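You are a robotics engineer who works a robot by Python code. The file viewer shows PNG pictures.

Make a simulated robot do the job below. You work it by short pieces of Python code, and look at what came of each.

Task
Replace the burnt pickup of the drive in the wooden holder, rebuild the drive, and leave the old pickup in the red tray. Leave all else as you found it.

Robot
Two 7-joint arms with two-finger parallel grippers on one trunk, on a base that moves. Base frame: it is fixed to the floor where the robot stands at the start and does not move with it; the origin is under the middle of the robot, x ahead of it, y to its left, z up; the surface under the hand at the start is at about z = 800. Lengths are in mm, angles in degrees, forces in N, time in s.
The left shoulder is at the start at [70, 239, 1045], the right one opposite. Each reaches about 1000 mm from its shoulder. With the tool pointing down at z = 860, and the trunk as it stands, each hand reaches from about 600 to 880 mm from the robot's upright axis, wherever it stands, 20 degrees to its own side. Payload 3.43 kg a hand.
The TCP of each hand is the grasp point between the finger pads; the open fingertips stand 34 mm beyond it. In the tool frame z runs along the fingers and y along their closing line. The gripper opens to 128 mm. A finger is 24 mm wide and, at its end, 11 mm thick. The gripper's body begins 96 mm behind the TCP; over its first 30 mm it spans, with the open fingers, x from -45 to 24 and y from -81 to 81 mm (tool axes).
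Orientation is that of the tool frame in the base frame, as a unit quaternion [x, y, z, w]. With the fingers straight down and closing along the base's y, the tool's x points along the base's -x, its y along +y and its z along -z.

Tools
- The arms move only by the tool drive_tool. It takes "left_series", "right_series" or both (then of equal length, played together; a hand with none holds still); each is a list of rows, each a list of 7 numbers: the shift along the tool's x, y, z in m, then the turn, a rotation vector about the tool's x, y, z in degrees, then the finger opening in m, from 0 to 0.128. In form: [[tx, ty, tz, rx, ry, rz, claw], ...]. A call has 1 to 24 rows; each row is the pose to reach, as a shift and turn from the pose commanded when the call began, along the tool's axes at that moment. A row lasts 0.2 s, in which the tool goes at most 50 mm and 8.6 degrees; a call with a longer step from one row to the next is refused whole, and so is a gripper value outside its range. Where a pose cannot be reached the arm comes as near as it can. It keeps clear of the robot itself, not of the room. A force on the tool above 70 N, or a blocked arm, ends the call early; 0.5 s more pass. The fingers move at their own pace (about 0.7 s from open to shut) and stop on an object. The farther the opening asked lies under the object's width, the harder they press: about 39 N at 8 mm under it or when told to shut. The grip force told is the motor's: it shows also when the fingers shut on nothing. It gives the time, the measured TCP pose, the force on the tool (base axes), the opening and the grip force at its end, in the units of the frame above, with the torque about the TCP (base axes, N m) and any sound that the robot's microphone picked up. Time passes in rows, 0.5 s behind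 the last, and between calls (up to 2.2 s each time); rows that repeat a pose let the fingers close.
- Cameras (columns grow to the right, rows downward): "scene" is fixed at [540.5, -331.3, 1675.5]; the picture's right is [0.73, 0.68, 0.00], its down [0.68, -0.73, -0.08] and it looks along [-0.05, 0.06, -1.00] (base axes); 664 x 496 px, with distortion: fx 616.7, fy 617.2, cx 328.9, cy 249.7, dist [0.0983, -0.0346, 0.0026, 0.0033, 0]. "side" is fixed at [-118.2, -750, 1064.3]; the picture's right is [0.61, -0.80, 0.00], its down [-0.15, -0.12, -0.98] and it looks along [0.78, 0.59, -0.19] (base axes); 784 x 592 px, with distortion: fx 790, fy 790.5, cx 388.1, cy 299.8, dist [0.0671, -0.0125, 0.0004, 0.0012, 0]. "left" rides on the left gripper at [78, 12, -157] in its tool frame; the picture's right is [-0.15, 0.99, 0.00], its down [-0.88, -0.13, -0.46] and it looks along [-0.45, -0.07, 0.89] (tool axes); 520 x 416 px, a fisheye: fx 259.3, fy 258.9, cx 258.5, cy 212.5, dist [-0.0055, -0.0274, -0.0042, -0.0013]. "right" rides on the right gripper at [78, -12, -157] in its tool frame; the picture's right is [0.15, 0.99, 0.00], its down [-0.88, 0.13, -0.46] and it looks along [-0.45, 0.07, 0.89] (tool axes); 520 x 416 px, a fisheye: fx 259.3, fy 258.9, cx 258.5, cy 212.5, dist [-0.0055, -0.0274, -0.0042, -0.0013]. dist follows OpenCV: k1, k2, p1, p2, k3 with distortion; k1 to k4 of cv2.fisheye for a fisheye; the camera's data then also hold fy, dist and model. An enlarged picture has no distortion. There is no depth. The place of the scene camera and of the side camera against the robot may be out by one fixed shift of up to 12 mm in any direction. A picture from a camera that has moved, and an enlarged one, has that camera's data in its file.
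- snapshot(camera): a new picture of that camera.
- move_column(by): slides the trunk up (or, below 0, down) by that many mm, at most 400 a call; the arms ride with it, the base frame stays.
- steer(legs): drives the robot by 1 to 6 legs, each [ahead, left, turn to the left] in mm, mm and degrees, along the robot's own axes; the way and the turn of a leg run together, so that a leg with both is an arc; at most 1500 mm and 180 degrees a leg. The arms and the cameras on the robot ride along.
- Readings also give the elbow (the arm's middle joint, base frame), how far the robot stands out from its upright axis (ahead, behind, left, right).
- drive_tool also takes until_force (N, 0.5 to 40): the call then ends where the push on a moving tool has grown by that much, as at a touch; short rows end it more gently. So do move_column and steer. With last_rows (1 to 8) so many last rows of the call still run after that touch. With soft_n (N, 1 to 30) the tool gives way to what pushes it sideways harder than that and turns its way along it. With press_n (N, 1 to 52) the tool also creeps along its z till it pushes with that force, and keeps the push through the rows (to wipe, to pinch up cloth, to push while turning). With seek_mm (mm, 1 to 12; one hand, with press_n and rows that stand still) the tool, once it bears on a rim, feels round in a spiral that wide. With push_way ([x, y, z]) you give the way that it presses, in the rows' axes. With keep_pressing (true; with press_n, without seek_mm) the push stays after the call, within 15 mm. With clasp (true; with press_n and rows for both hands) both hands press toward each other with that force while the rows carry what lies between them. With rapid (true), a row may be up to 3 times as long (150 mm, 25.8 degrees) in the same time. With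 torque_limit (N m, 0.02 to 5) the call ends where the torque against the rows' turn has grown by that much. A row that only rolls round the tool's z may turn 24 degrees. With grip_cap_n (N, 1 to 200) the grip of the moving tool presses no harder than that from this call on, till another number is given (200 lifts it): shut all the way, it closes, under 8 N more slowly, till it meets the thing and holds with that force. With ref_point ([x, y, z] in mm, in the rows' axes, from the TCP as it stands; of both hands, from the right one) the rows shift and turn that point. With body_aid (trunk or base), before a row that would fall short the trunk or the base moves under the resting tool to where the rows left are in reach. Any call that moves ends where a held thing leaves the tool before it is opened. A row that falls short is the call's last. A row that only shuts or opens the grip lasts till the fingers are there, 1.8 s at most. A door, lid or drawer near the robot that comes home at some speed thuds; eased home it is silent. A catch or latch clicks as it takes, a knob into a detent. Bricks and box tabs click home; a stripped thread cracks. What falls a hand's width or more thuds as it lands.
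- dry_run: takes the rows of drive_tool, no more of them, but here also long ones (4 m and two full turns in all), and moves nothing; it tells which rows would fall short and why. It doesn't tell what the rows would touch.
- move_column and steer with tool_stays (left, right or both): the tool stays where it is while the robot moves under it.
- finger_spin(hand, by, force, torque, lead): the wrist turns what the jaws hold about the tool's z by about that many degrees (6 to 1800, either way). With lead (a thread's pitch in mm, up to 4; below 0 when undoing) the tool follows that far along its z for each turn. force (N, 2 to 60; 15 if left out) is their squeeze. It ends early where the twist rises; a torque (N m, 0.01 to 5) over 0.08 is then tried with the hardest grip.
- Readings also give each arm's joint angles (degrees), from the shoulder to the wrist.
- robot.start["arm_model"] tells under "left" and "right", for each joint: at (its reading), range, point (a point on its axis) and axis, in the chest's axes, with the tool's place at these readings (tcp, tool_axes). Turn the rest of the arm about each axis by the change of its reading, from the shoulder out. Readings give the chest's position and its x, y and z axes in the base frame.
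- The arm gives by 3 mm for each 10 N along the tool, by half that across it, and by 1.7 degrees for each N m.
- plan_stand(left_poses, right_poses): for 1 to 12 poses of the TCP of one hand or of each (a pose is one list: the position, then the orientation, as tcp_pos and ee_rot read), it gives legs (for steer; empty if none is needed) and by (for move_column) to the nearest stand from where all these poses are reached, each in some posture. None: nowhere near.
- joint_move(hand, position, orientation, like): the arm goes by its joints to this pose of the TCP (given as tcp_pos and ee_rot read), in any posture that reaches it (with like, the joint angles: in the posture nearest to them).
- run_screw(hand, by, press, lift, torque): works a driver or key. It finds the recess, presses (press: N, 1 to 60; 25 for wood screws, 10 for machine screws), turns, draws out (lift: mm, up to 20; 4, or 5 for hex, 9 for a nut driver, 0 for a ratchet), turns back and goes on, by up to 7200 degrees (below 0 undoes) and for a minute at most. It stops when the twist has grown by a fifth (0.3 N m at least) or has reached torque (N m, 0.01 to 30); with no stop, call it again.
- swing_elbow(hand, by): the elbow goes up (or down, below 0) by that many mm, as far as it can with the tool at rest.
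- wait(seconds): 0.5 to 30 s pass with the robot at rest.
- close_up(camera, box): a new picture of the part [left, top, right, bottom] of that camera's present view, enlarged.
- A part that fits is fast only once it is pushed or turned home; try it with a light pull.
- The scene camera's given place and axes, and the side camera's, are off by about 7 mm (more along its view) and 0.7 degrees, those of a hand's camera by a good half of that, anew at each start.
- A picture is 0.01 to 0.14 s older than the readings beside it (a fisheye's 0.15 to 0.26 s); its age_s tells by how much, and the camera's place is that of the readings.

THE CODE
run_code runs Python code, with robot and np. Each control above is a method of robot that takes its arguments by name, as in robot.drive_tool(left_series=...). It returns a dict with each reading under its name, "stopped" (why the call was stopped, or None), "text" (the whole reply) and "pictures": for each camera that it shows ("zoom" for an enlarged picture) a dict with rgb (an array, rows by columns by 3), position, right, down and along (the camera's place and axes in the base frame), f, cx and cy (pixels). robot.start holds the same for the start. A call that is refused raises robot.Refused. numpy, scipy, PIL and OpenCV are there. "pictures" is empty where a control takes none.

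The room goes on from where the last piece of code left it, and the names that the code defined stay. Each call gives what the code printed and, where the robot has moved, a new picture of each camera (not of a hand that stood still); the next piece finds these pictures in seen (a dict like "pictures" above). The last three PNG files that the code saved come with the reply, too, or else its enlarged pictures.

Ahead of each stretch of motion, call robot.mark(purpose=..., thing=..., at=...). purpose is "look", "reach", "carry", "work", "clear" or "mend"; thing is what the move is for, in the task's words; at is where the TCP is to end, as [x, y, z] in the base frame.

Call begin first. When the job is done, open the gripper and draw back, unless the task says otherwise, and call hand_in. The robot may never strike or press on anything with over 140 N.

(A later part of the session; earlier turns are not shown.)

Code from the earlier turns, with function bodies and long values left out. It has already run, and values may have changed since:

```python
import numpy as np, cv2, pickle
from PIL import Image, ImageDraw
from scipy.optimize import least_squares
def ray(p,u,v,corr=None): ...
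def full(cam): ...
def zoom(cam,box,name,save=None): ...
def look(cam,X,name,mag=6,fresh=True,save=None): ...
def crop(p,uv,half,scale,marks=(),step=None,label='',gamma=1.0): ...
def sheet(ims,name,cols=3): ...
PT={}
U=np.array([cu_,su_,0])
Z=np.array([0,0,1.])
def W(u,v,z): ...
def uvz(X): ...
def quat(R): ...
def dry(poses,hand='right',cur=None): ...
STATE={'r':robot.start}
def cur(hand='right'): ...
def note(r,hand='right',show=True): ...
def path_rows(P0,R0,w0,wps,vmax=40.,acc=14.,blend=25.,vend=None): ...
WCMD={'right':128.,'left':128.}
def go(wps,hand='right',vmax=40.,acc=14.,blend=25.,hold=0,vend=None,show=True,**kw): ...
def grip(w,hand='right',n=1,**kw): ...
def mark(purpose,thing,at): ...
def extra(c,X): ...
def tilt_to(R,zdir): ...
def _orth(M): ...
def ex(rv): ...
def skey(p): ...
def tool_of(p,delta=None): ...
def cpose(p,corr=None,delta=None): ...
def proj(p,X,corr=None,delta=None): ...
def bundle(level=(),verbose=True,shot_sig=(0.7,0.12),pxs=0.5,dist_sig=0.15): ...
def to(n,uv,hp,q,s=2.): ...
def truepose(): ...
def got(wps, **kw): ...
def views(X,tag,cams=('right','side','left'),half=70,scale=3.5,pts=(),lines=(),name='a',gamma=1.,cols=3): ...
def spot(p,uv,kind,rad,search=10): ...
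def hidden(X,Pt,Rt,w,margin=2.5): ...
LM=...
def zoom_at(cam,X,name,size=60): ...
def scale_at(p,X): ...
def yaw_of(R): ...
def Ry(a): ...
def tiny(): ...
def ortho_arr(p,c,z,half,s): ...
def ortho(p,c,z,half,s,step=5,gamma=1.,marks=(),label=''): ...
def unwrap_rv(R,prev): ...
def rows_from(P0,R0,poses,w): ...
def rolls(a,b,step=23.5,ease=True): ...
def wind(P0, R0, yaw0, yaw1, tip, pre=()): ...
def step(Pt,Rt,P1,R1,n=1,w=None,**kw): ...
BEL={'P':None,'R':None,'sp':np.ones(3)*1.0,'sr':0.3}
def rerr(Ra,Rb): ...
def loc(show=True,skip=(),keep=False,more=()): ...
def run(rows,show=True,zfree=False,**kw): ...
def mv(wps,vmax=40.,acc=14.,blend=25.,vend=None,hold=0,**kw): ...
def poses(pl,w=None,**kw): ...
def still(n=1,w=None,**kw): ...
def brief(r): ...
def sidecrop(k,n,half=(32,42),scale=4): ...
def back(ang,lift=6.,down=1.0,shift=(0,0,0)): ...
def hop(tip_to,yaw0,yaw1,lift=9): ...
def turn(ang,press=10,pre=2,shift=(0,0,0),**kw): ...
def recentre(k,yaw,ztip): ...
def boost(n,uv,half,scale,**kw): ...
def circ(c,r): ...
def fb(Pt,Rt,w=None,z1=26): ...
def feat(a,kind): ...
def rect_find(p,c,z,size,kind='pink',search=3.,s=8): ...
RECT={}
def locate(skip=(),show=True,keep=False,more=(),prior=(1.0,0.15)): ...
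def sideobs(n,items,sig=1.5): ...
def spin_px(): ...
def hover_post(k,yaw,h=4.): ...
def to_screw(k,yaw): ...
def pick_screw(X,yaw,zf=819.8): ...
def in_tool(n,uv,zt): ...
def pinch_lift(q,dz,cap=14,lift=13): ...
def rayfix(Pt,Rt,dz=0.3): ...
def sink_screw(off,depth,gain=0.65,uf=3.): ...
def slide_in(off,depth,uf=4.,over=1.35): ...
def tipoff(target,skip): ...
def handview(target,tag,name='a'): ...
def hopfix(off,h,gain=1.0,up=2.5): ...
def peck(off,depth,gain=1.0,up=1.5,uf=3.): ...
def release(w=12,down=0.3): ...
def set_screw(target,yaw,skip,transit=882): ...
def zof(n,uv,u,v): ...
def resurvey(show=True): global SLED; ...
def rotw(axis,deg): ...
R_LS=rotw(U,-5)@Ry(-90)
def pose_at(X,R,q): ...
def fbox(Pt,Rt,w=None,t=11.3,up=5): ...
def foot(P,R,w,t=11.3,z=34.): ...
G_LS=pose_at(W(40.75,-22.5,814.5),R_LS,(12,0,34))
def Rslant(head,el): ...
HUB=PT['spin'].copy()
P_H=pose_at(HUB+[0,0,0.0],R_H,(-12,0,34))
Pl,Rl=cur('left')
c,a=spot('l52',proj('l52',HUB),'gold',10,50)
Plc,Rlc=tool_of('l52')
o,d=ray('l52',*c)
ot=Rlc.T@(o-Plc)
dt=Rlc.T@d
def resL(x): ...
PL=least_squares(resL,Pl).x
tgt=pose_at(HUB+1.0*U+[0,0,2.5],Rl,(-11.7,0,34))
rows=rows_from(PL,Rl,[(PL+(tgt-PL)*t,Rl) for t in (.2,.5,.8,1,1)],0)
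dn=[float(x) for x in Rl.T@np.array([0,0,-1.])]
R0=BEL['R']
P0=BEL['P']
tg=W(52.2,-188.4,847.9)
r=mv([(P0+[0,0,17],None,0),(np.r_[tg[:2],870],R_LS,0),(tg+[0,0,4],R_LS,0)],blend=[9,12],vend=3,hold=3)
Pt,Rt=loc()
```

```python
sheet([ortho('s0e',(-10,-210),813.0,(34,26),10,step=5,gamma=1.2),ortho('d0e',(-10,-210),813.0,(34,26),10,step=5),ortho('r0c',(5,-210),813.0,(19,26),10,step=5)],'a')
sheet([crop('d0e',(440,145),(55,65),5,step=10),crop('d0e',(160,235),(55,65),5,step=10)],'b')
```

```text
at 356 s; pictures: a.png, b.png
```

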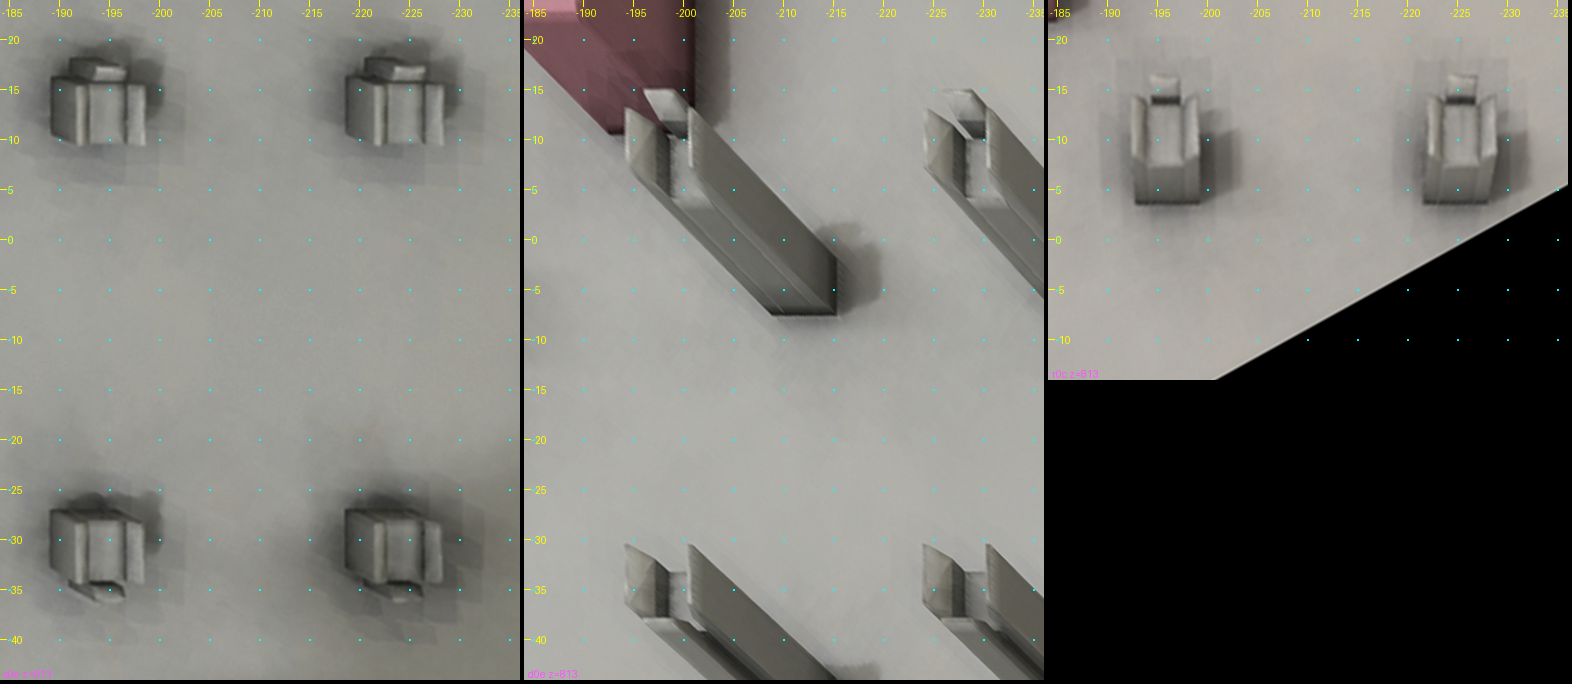

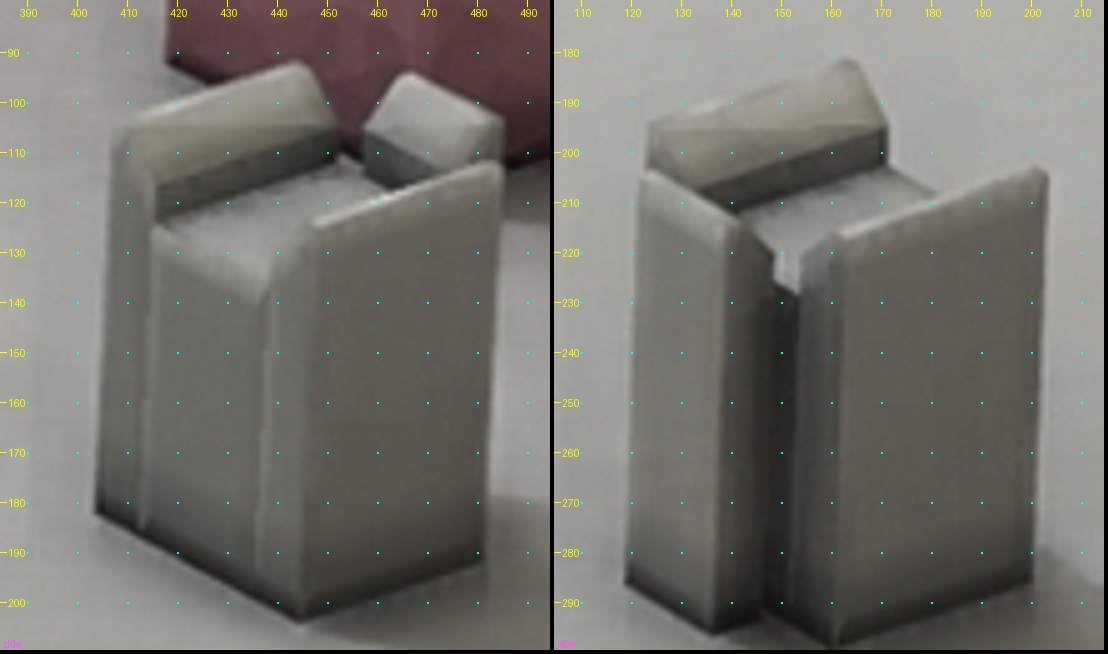

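```python
import os
import inspect
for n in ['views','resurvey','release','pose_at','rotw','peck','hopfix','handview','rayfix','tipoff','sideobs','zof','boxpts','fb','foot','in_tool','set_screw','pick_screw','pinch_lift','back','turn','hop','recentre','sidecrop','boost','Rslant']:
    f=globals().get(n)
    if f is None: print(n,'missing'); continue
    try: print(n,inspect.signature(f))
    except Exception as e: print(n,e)
print(WCMD, BEL['P'], uvz(BEL['P']), LM, RECT)
print({k:uvz(v).round(2).tolist() for k,v in PT.items()})
a=full('scene');b=full('side');c=full('right');d=full('left')
Image.fromarray(a['rgb']).save('a.png');Image.fromarray(b['rgb']).save('b.png')
sheet([Image.fromarray(c['rgb']),Image.fromarray(d['rgb'])],'c',2)
```

```text
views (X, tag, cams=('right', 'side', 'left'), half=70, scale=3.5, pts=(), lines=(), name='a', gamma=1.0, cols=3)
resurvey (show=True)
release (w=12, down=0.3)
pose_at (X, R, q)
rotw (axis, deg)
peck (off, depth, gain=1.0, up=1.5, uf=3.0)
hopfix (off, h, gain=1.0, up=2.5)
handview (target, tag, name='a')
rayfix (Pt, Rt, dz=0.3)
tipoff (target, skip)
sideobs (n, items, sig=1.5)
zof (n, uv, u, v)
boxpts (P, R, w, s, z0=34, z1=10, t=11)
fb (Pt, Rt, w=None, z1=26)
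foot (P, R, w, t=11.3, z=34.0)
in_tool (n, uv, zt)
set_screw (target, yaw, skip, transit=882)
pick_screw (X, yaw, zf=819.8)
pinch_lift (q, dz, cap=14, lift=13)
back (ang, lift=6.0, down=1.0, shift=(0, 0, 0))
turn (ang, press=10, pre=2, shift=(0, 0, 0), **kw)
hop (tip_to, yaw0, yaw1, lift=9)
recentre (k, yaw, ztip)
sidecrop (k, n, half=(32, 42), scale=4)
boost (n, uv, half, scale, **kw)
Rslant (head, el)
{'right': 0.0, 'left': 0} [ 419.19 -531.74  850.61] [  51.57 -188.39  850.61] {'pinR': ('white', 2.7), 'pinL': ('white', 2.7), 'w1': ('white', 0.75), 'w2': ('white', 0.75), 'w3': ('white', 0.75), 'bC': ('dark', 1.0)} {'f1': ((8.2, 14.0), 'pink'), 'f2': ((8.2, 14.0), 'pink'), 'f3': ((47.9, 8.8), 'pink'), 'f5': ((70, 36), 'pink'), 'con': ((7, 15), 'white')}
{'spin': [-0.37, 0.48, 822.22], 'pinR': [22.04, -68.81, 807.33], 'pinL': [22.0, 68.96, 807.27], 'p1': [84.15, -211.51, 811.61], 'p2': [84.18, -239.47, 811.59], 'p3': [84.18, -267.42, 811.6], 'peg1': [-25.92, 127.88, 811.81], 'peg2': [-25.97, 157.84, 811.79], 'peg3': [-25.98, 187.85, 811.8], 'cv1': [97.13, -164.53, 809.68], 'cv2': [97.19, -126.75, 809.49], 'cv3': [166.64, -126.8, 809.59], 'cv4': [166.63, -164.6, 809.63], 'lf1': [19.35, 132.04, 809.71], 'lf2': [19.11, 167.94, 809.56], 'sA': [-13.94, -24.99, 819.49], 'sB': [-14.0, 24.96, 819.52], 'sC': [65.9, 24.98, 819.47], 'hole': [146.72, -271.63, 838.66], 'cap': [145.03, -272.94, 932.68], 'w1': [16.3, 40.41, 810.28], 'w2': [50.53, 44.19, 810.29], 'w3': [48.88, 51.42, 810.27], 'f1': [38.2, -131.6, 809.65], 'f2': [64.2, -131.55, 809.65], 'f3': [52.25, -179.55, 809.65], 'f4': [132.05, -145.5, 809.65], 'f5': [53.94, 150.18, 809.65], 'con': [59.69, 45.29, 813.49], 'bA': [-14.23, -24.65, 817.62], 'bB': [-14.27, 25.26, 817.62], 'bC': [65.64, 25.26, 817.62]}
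at 356 s; pictures: a.png, b.png, c.png
```

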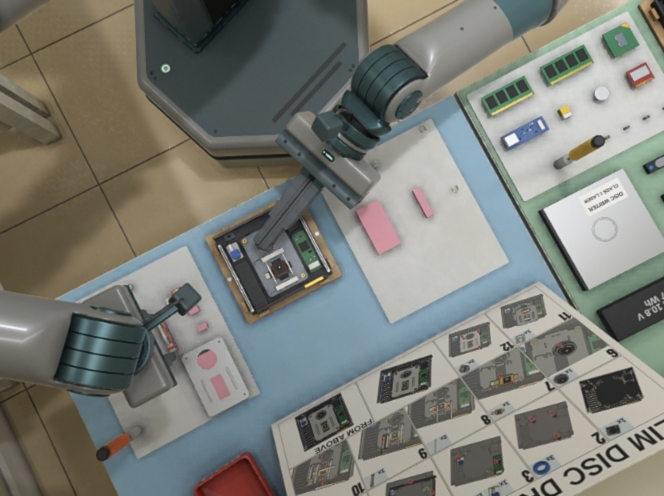

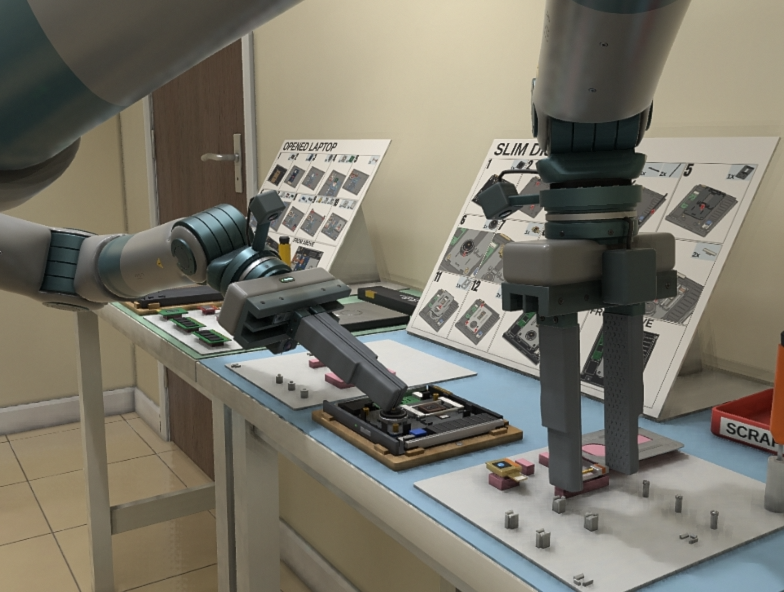

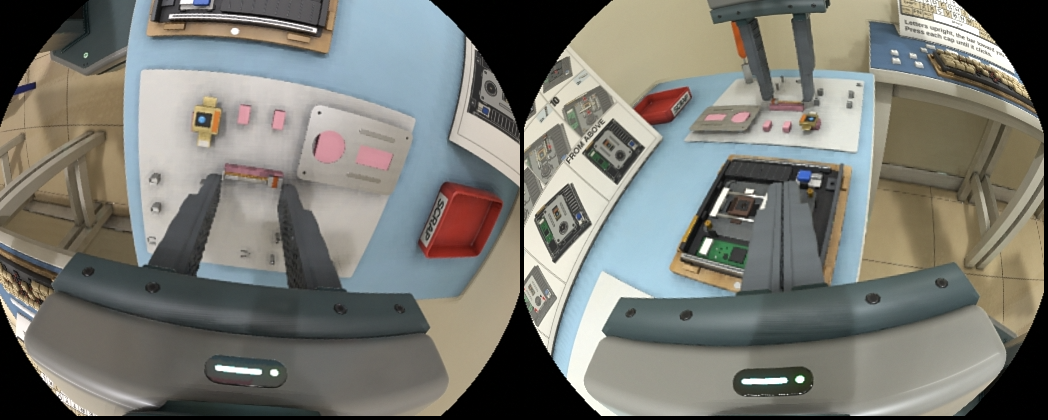

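```python
X=W(52.2,-179.5,812)
p1=look('right',X,'z1',5); p2=look('side',X,'z2',6); p3=look('left',X,'z3',6)
sheet([Image.fromarray(p['rgb']).resize((780,int(780*p['rgb'].shape[0]/p['rgb'].shape[1]))) for p in (p1,p2,p3)],'a',2)
print(STATE['r']['text'])
```

```text
clock: 356.1
left_tcp_pos: [434.1, -312.1, 848.7]
left_ee_rot: [-0.599, 0.604, -0.372, -0.371]
left_ft_force: [0.3, 0.3, 18.1]
left_mean force: [0.28, -0.01, 18.14]
left_torque: [-0.45, -0.01, 0.0]
left_grip_width: 0.3
left_grip_force: 0.0
left_joint angles: [68.5, 3.1, -81.7, 108.9, -124.9, 41.3, 17.4]
left_elbow: [470.3, 232.8, 888.8]
right_tcp_pos: [418.3, -532.9, 850.1]
right_ee_rot: [0.819, 0.573, -0.035, 0.027]
right_ft_force: [-0.4, -0.4, 0.8]
right_mean force: [-0.14, 0.19, -0.27]
right_torque: [-0.01, 0.01, -0.02]
right_grip_width: 46.7
right_grip_force: 19.0
right_joint angles: [-9.4, 113.7, -2.7, 119.7, -78.6, 71.6, -40.5]
right_elbow: [129.7, -632.9, 1205.0]
right joints allow a turn about the tool's z of: [230.0, -130.0]
trunk travel left (down, up): [-524.0, 416.0]
robot x, y, heading: [-3.1, 3.3, 0.0]
stands out: [549.0, 299.0, 307.0, 719.0]
chest position: [2.9, -2.4, 1041.7]
chest axes: [[1.0, -0.0001, -0.002], [0.0001, 1.0, 0.0014], [0.002, -0.0014, 1.0]]
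at 356 s; pictures: a.png
```

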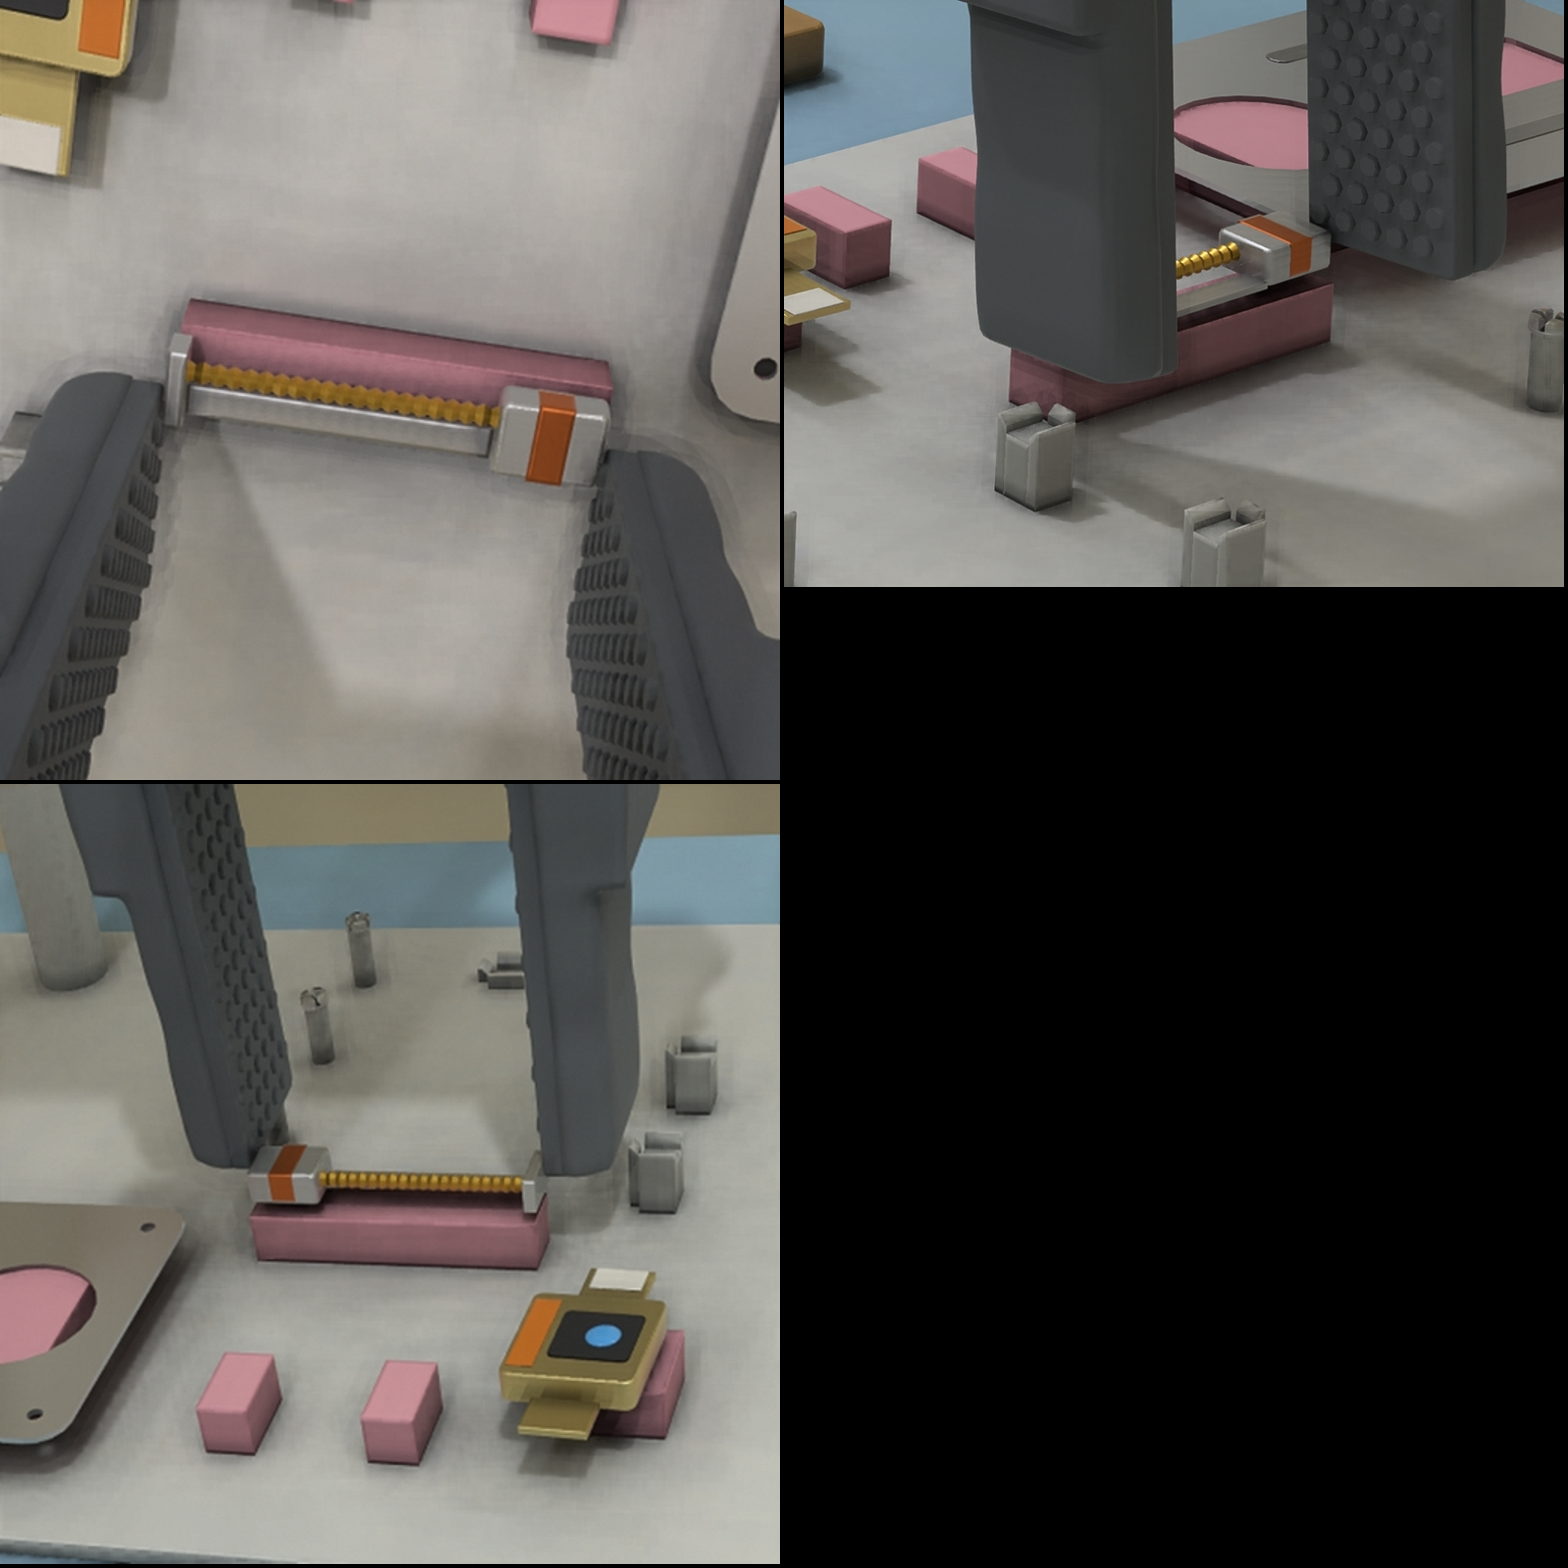

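```python
T=W(52.2,-188.4,847.6)
mark('carry','lead screw',T)
P0=BEL['P'].copy()
r=poses([(W(52.2,-188.4,849.3),R_LS),(W(52.2,-188.4,848.2),R_LS),(W(52.2,-188.4,847.4),R_LS),(W(52.2,-188.4,847.0),R_LS)],until_force=2.5)
loc(skip=('f3',))
X=W(52.2,-179.5,812)
p1=look('right',X,'z1',6); p2=look('side',X,'z2',8); p3=look('left',X,'z3',8)
sheet([Image.fromarray(p['rgb']).resize((640,int(640*p['rgb'].shape[0]/p['rgb'].shape[1]))) for p in (p1,p2,p3)],'a',2)
```

```text
t357.1 P [ 419.1 -533.6  848. ] uvz [  52.12 -190.17  848.  ] rot(u,v,z) [ -3.78  -4.16 -89.85] w 46.7 gf 18.8 F [1.2, -1.0, 1.5] T [0.02, -0.01, 0.01] | stop: None ["right joints allow a turn about the tool's z of: [230.0, -130.0]"]
  located [  52.5  -188.69  847.71] lean(u,v) [ 0.08 -4.95] yaw -89.94 delta [ 1.94 -0.59  0.65  0.09 -0.11  0.11] pinR:0.13 f1:0.24 f2:0.37
  vs belief [ 0.3  -0.29  0.71] [ 0.04 -0.07  0.06]
at 357 s; pictures: scene, side, a.png
```

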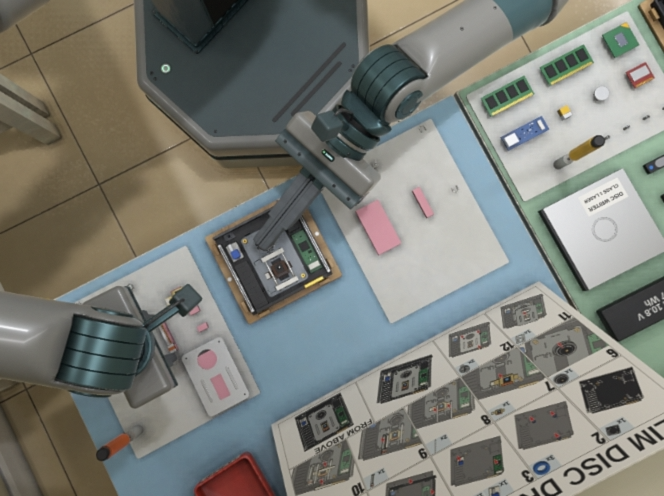

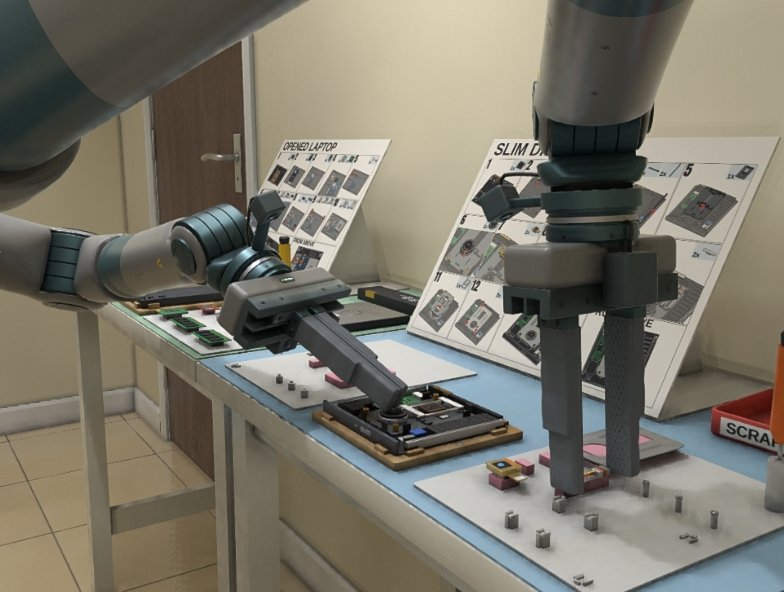

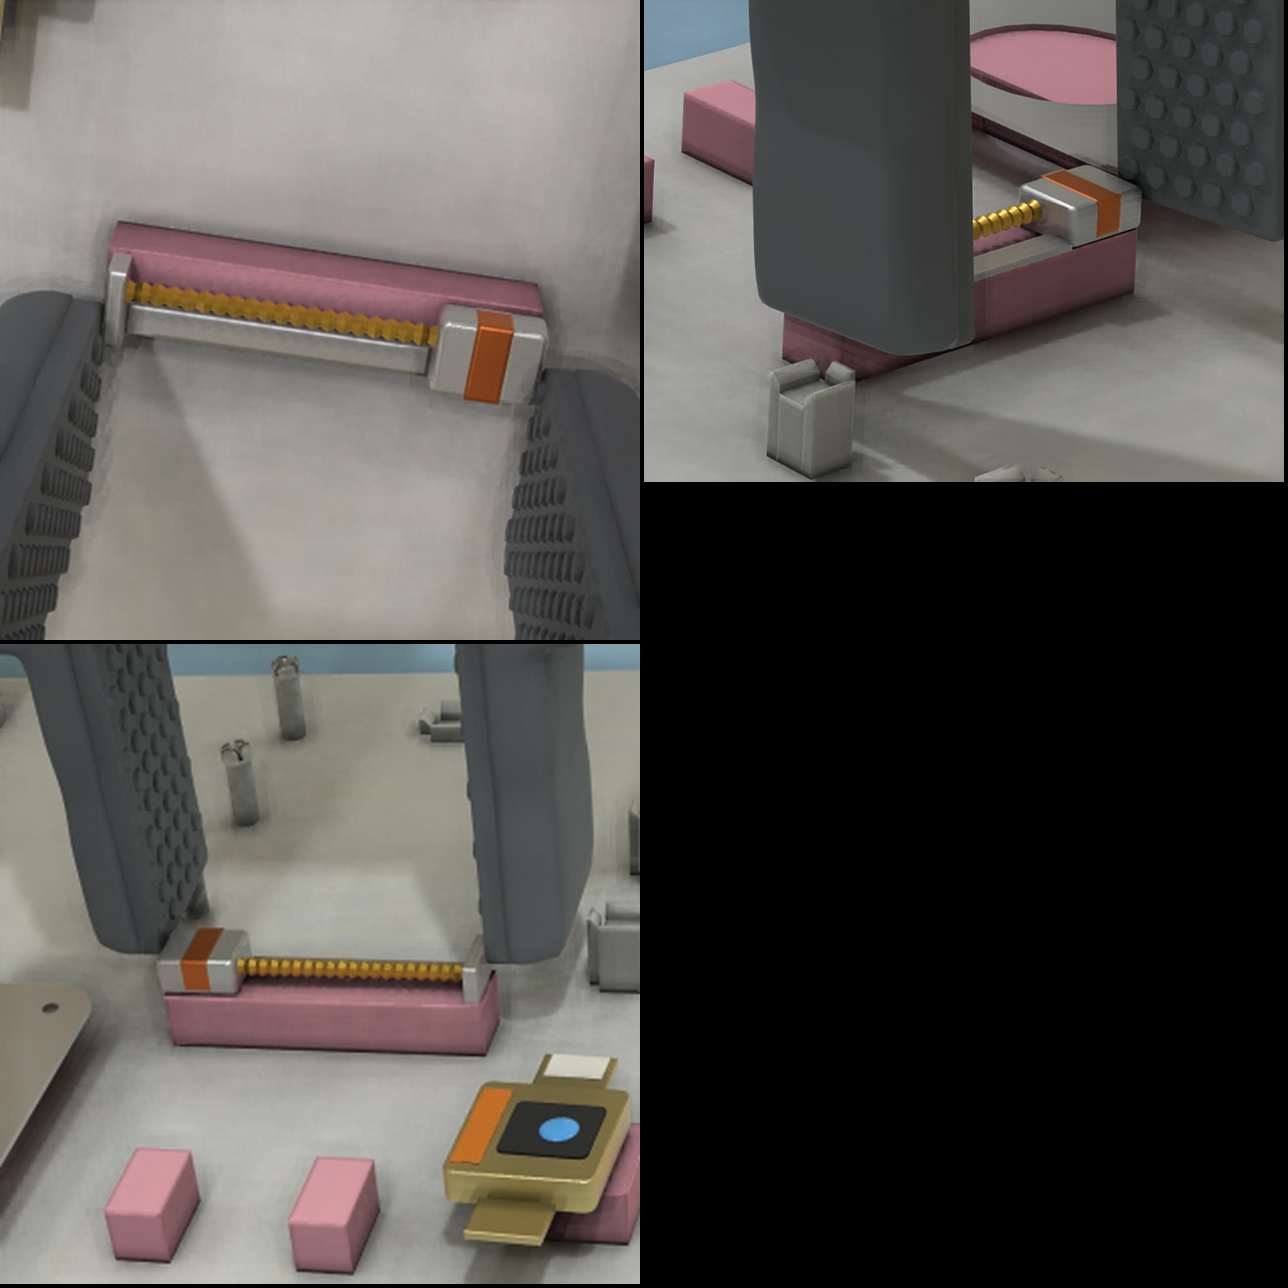

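```python
LS_SET=BEL['P'].copy()
Pl,Rl=cur('left')
for z in (34,10,-20,-60):
    print(z,[uvz(Pl+Rl@np.array([x,y,z])).round(1).tolist() for x in(-12,12) for y in (-12,12)])
resurvey()
p=look('scene',W(40,0,817),'s1',6)
p2=look('left',W(42,0,817),'s2',5)
sheet([ortho('s1',(35,0),817.1,(50,45),8),Image.fromarray(p2['rgb']).resize((800,800))],'a',2)
```

```text
34 [[9.9, 3.5, 822.8], [-12.7, -4.6, 822.7], [13.4, -6.6, 844.3], [-9.2, -14.8, 844.1]]
10 [[2.5, 23.7, 833.6], [-20.0, 15.6, 833.4], [6.1, 13.6, 855.0], [-16.5, 5.4, 854.9]]
-20 [[-6.6, 48.9, 847.0], [-29.2, 40.8, 846.9], [-3.1, 38.8, 868.4], [-25.6, 30.6, 868.3]]
-60 [[-18.8, 82.5, 864.9], [-41.4, 74.4, 864.8], [-15.3, 72.4, 886.4], [-37.9, 64.2, 886.2]]
survey bC -0.06 -0.22 | w1 -0.07 -0.24 | w2 -0.07 -0.23 | w3 -0.07 -0.23 SLED [-0.29  0.29]
at 357 s; pictures: a.png
```

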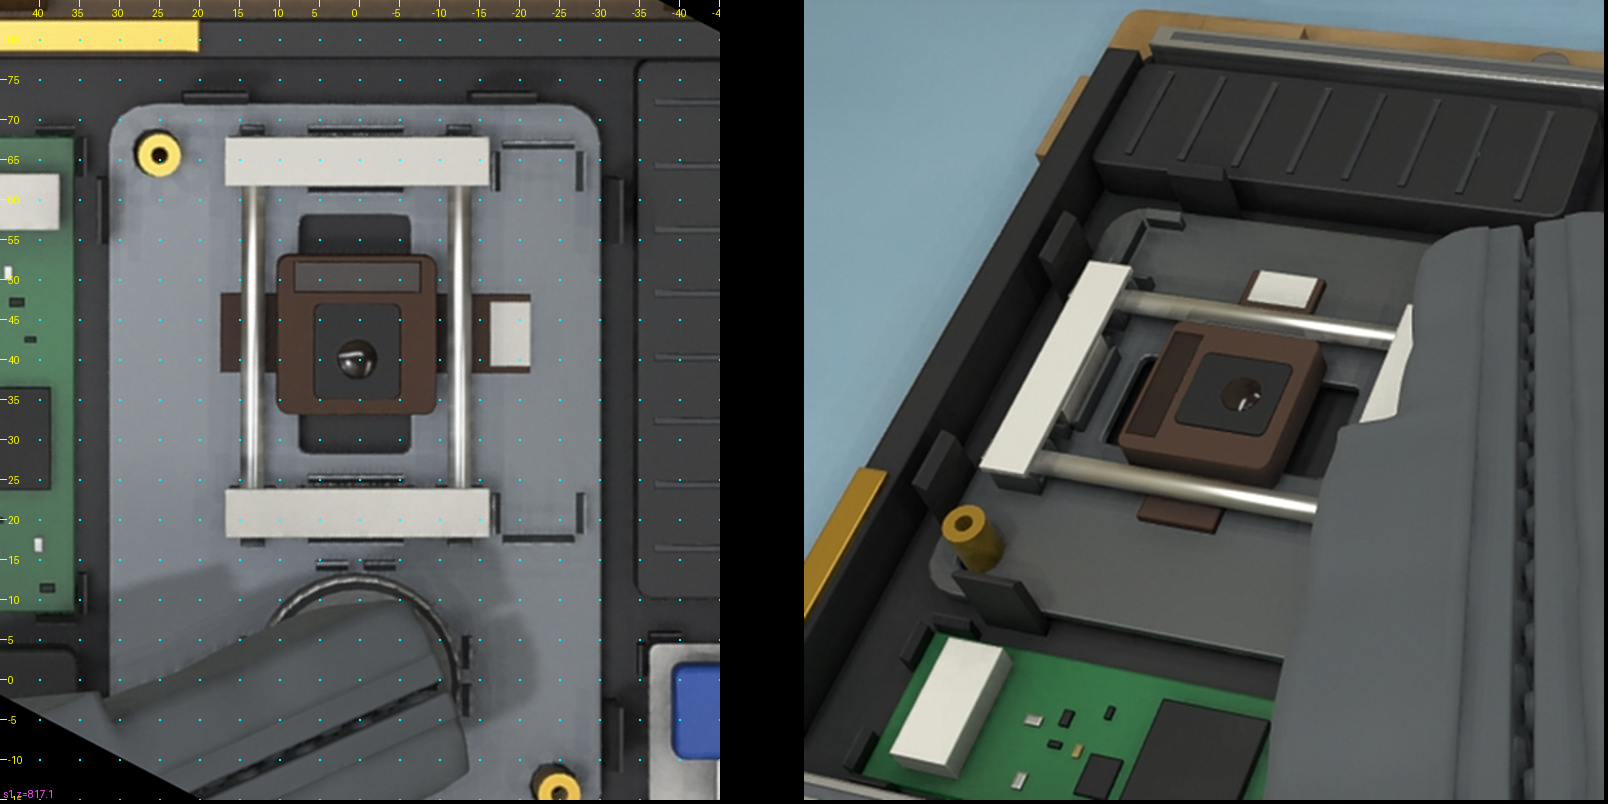

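```python
mark('clear','lead screw',BEL['P']+Z*25)
rows=[[0,0,0,0,0,0,0.052]]*2
r=run(rows,show=True)
RECT.pop('f3',None)
FC=np.array([20.75,0.4])
H=W(27,0.4,860)
mark('reach','front clamp',W(27,0.4,850.3))
P0=BEL['P'].copy()
r=mv([(P0+Z*22,R_LS,52),(W(45,-110,885),Ry(-45),46),(W(30,-15,880),Ry(0),41),(H,Ry(0),41)],blend=[14,40,18],hold=3)
loc()
p1=look('right',W(30,0,817),'z1',4); p2=look('side',W(25,0,822),'z2',8); p3=look('scene',W(52,-180,812),'z3',6)
sheet([Image.fromarray(p['rgb']).resize((700,int(700*p['rgb'].shape[0]/p['rgb'].shape[1]))) for p in (p1,p2,p3)],'a',2)
print(r['left_ft_force'],r['left_elbow'],r['right_elbow'])
```

```text
t358.3 P [ 420.2 -532.5  847.5] uvz [  52.77 -188.76  847.5 ] rot(u,v,z) [ -3.81  -4.04 -89.95] w 52.0 gf 0.1 F [0.4, 0.3, -0.1] T [0.0, 0.02, -0.01] | stop: None ["right joints allow a turn about the tool's z of: [230.0, -130.0]"]
t362.4 P [ 462.7 -347.9  860.6] uvz [ 29.15  -0.81 860.6 ] rot(u,v,z) [ 0.02 -0.11 -0.49] w 41.3 gf 0.1 F [-0.7, -0.6, 0.3] T [-0.01, -0.01, 0.0] | stop: None ["right joints allow a turn about the tool's z of: [290.0, -70.0]"]
  located [ 28.31   0.16 860.06] lean(u,v) [0.08 0.01] yaw -0.27 delta [ 1.68  0.19 -1.31  0.1   0.02 -0.09] pinR:0.04 f1:0.03 f2:0.07 f5:0.01
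  vs belief [ 1.31 -0.24  0.06] [ 0.01 -0.08 -0.27]
[1.4, 0.0, 18.5] [471.6, 231.0, 887.9] [251.5, -567.3, 1247.3]
at 362 s; pictures: scene, right, side, a.png
```

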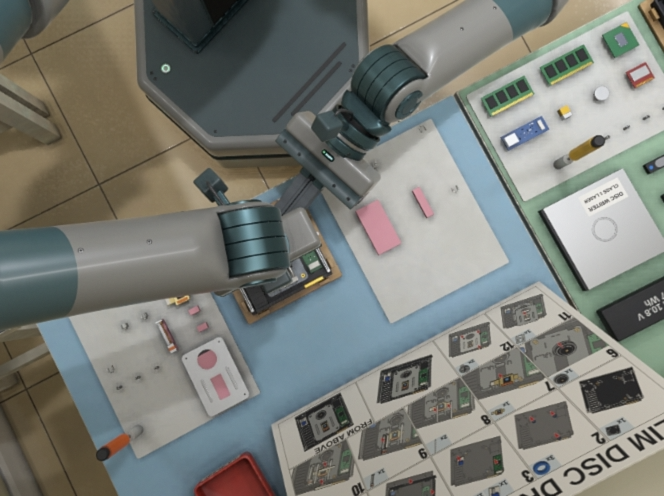

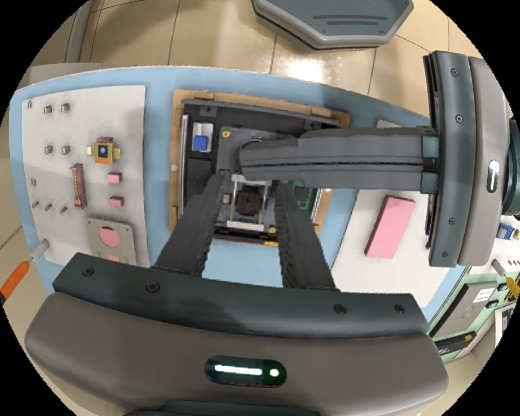

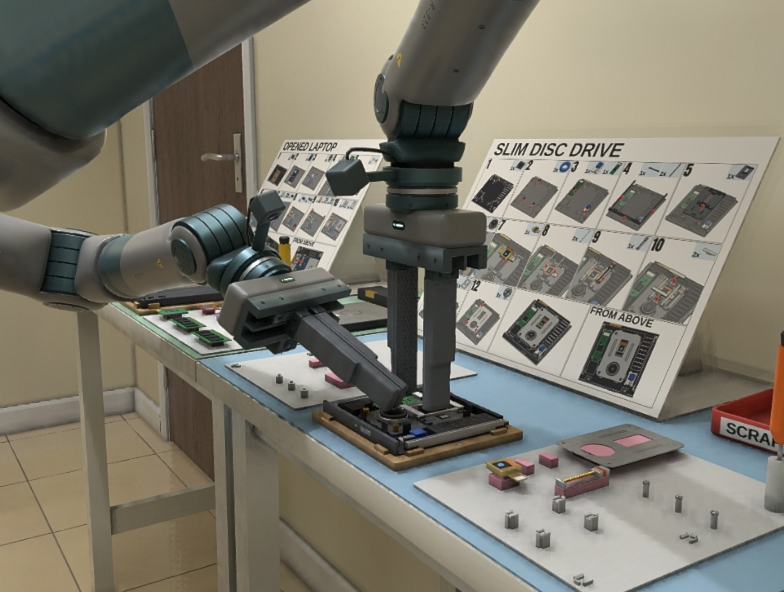

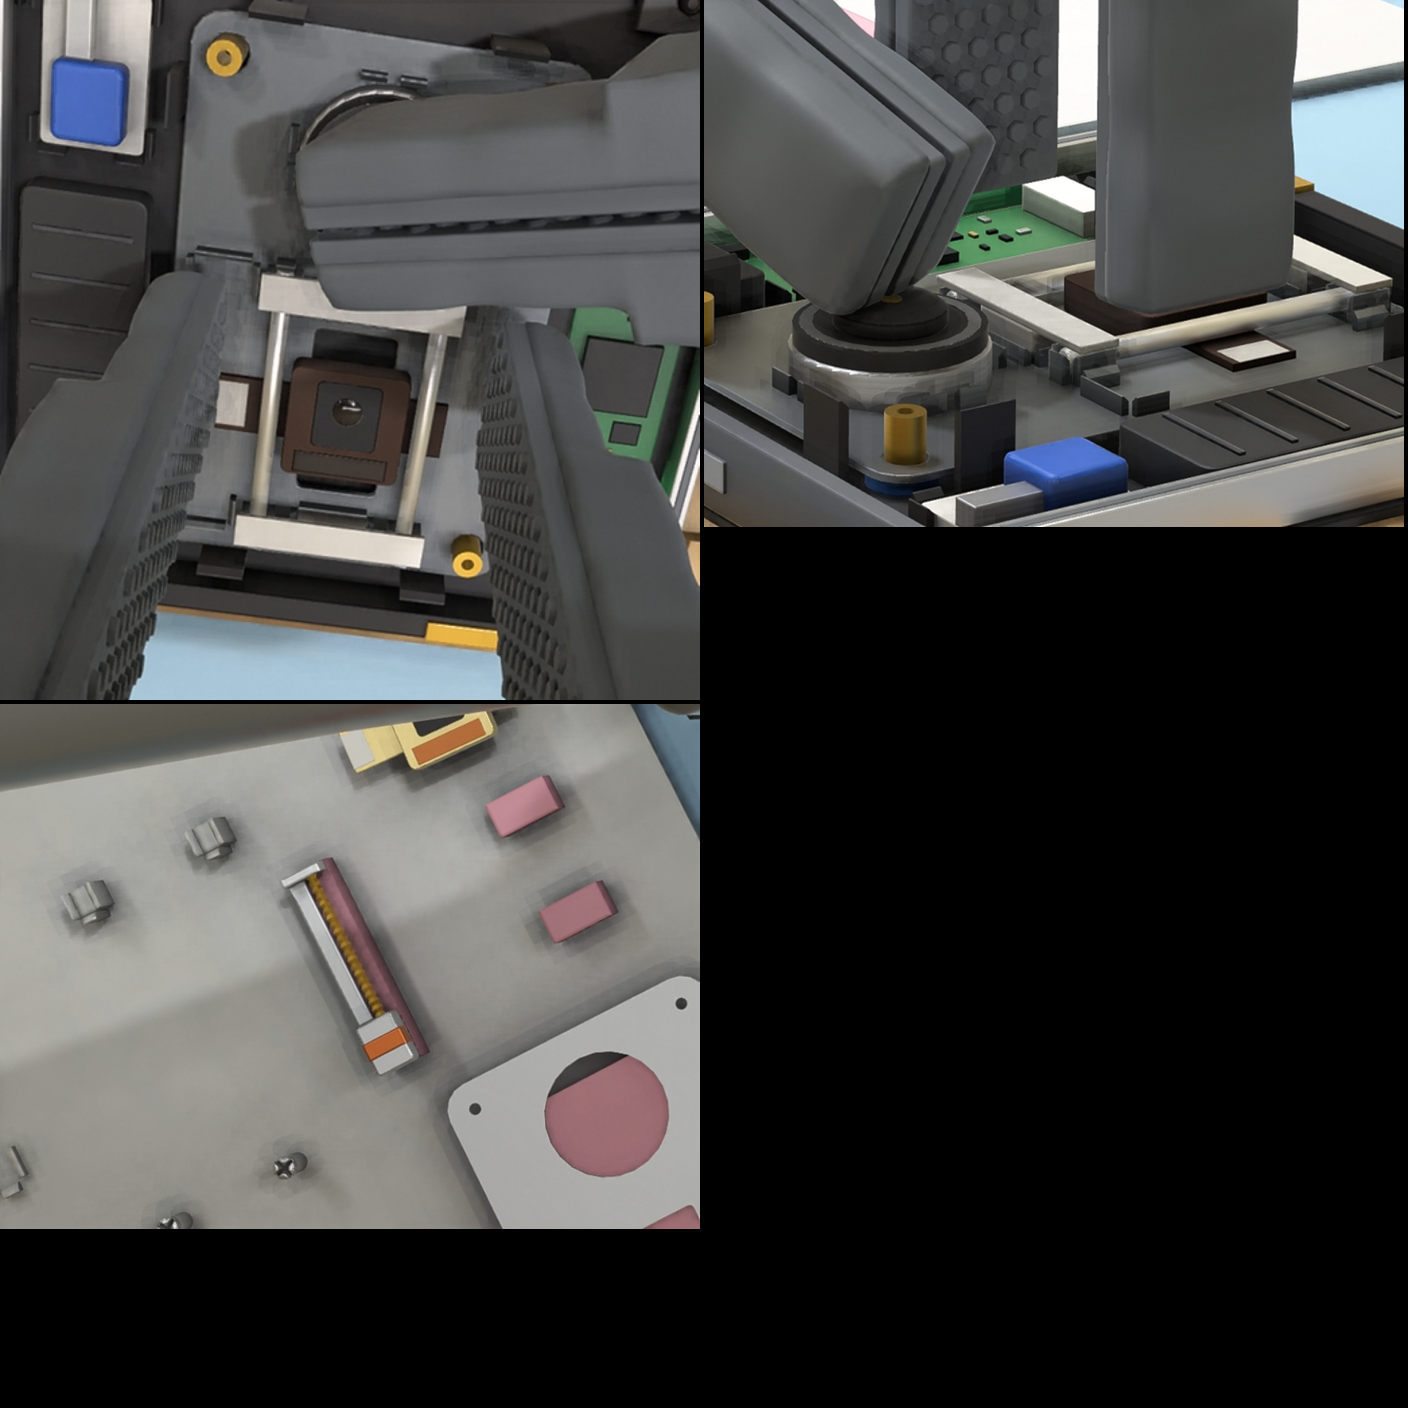

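```python
def fingerlines(P,R,w,t=11.3,z=34.,z1=24.):
    L=[]
    for s in(-1,1):
        c=[P+R@np.array([x,s*y,z]) for x,y in((-12,w/2),(12,w/2),(12,w/2+t),(-12,w/2+t),(-12,w/2))]
        L.append(c)
        for x,y in((-12,w/2),(12,w/2),(12,w/2+t),(-12,w/2+t)): L.append([P+R@np.array([x,s*y,z]),P+R@np.array([x,s*y,z1])])
    return L
def rectl(u0,u1,v0,v1,z): return [W(u0,v0,z),W(u1,v0,z),W(u1,v1,z),W(u0,v1,z),W(u0,v0,z)]
def over(cam,X,lines=(),pts=(),mag=8,half=None,scale=None,gamma=0.75,size=760,name=None):
    n=name or 'ov_'+cam; p=look(cam,X,n,mag); H_,W_=p['rgb'].shape[:2]
    half=half or (W_//2,H_//2); c=(W_/2,H_/2) if half==(W_//2,H_//2) else proj(p,X)
    hw=half if np.isscalar(half) else half[0]
    return crop(n,c,half,scale or size/(2*hw),marks=[proj(p,np.array(l)) for l in lines]+[proj(p,np.array(q)) for q in pts],gamma=gamma)
L=fingerlines(BEL['P'],BEL['R'],41.3)+[rectl(17.7,23.7,-16.1,16.9,817.1),rectl(61.6,67.6,-16.1,16.9,817.1)]
sheet([over('side',W(28,-5,822),L,mag=10,size=1200)],'a')
```

```text
at 362 s; pictures: a.png
```

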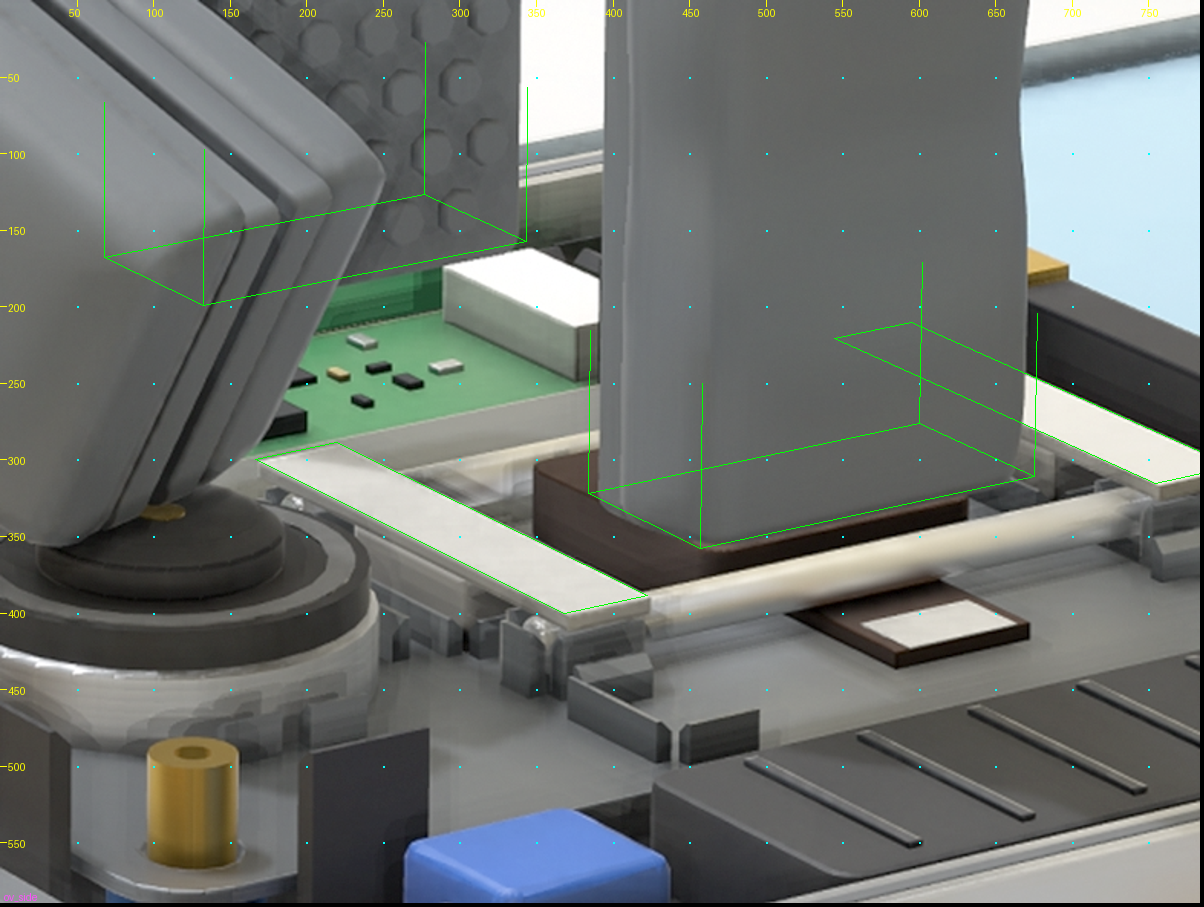

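```python
r=mv([(W(27.2,0.4,850.0),Ry(0),39)],hold=2,acc=8,vend=1.5)
loc()
L=fingerlines(BEL['P'],BEL['R'],r['right_grip_width'])+[rectl(17.7,23.7,-16.1,16.9,817.1)]
sheet([over('side',W(26,-5,818),L,mag=12,size=900),over('right',W(24,0,817),L,mag=6,size=700)],'a',2)
```

```text
t363.5 P [ 461.2 -346.8  848.9] uvz [ 27.36  -0.29 848.9 ] rot(u,v,z) [ 0.02 -0.11  0.21] w 39.8 gf 0.0 F [0.3, 1.0, -0.3] T [0.02, 0.02, -0.02] | stop: None ["right joints allow a turn about the tool's z of: [290.0, -70.0]"]
  located [ 27.66  -0.31 847.02] lean(u,v) [ 0.14 -0.44] yaw 0.81 delta [ 0.56 -0.04  2.53  0.47 -0.25 -0.56] pinR:0.77 pinL:1.25 f1:0.12 f2:0.27
  vs belief [ 0.46 -0.71 -2.98] [-0.44 -0.14  0.81]
at 364 s; pictures: scene, right, side, a.png
```

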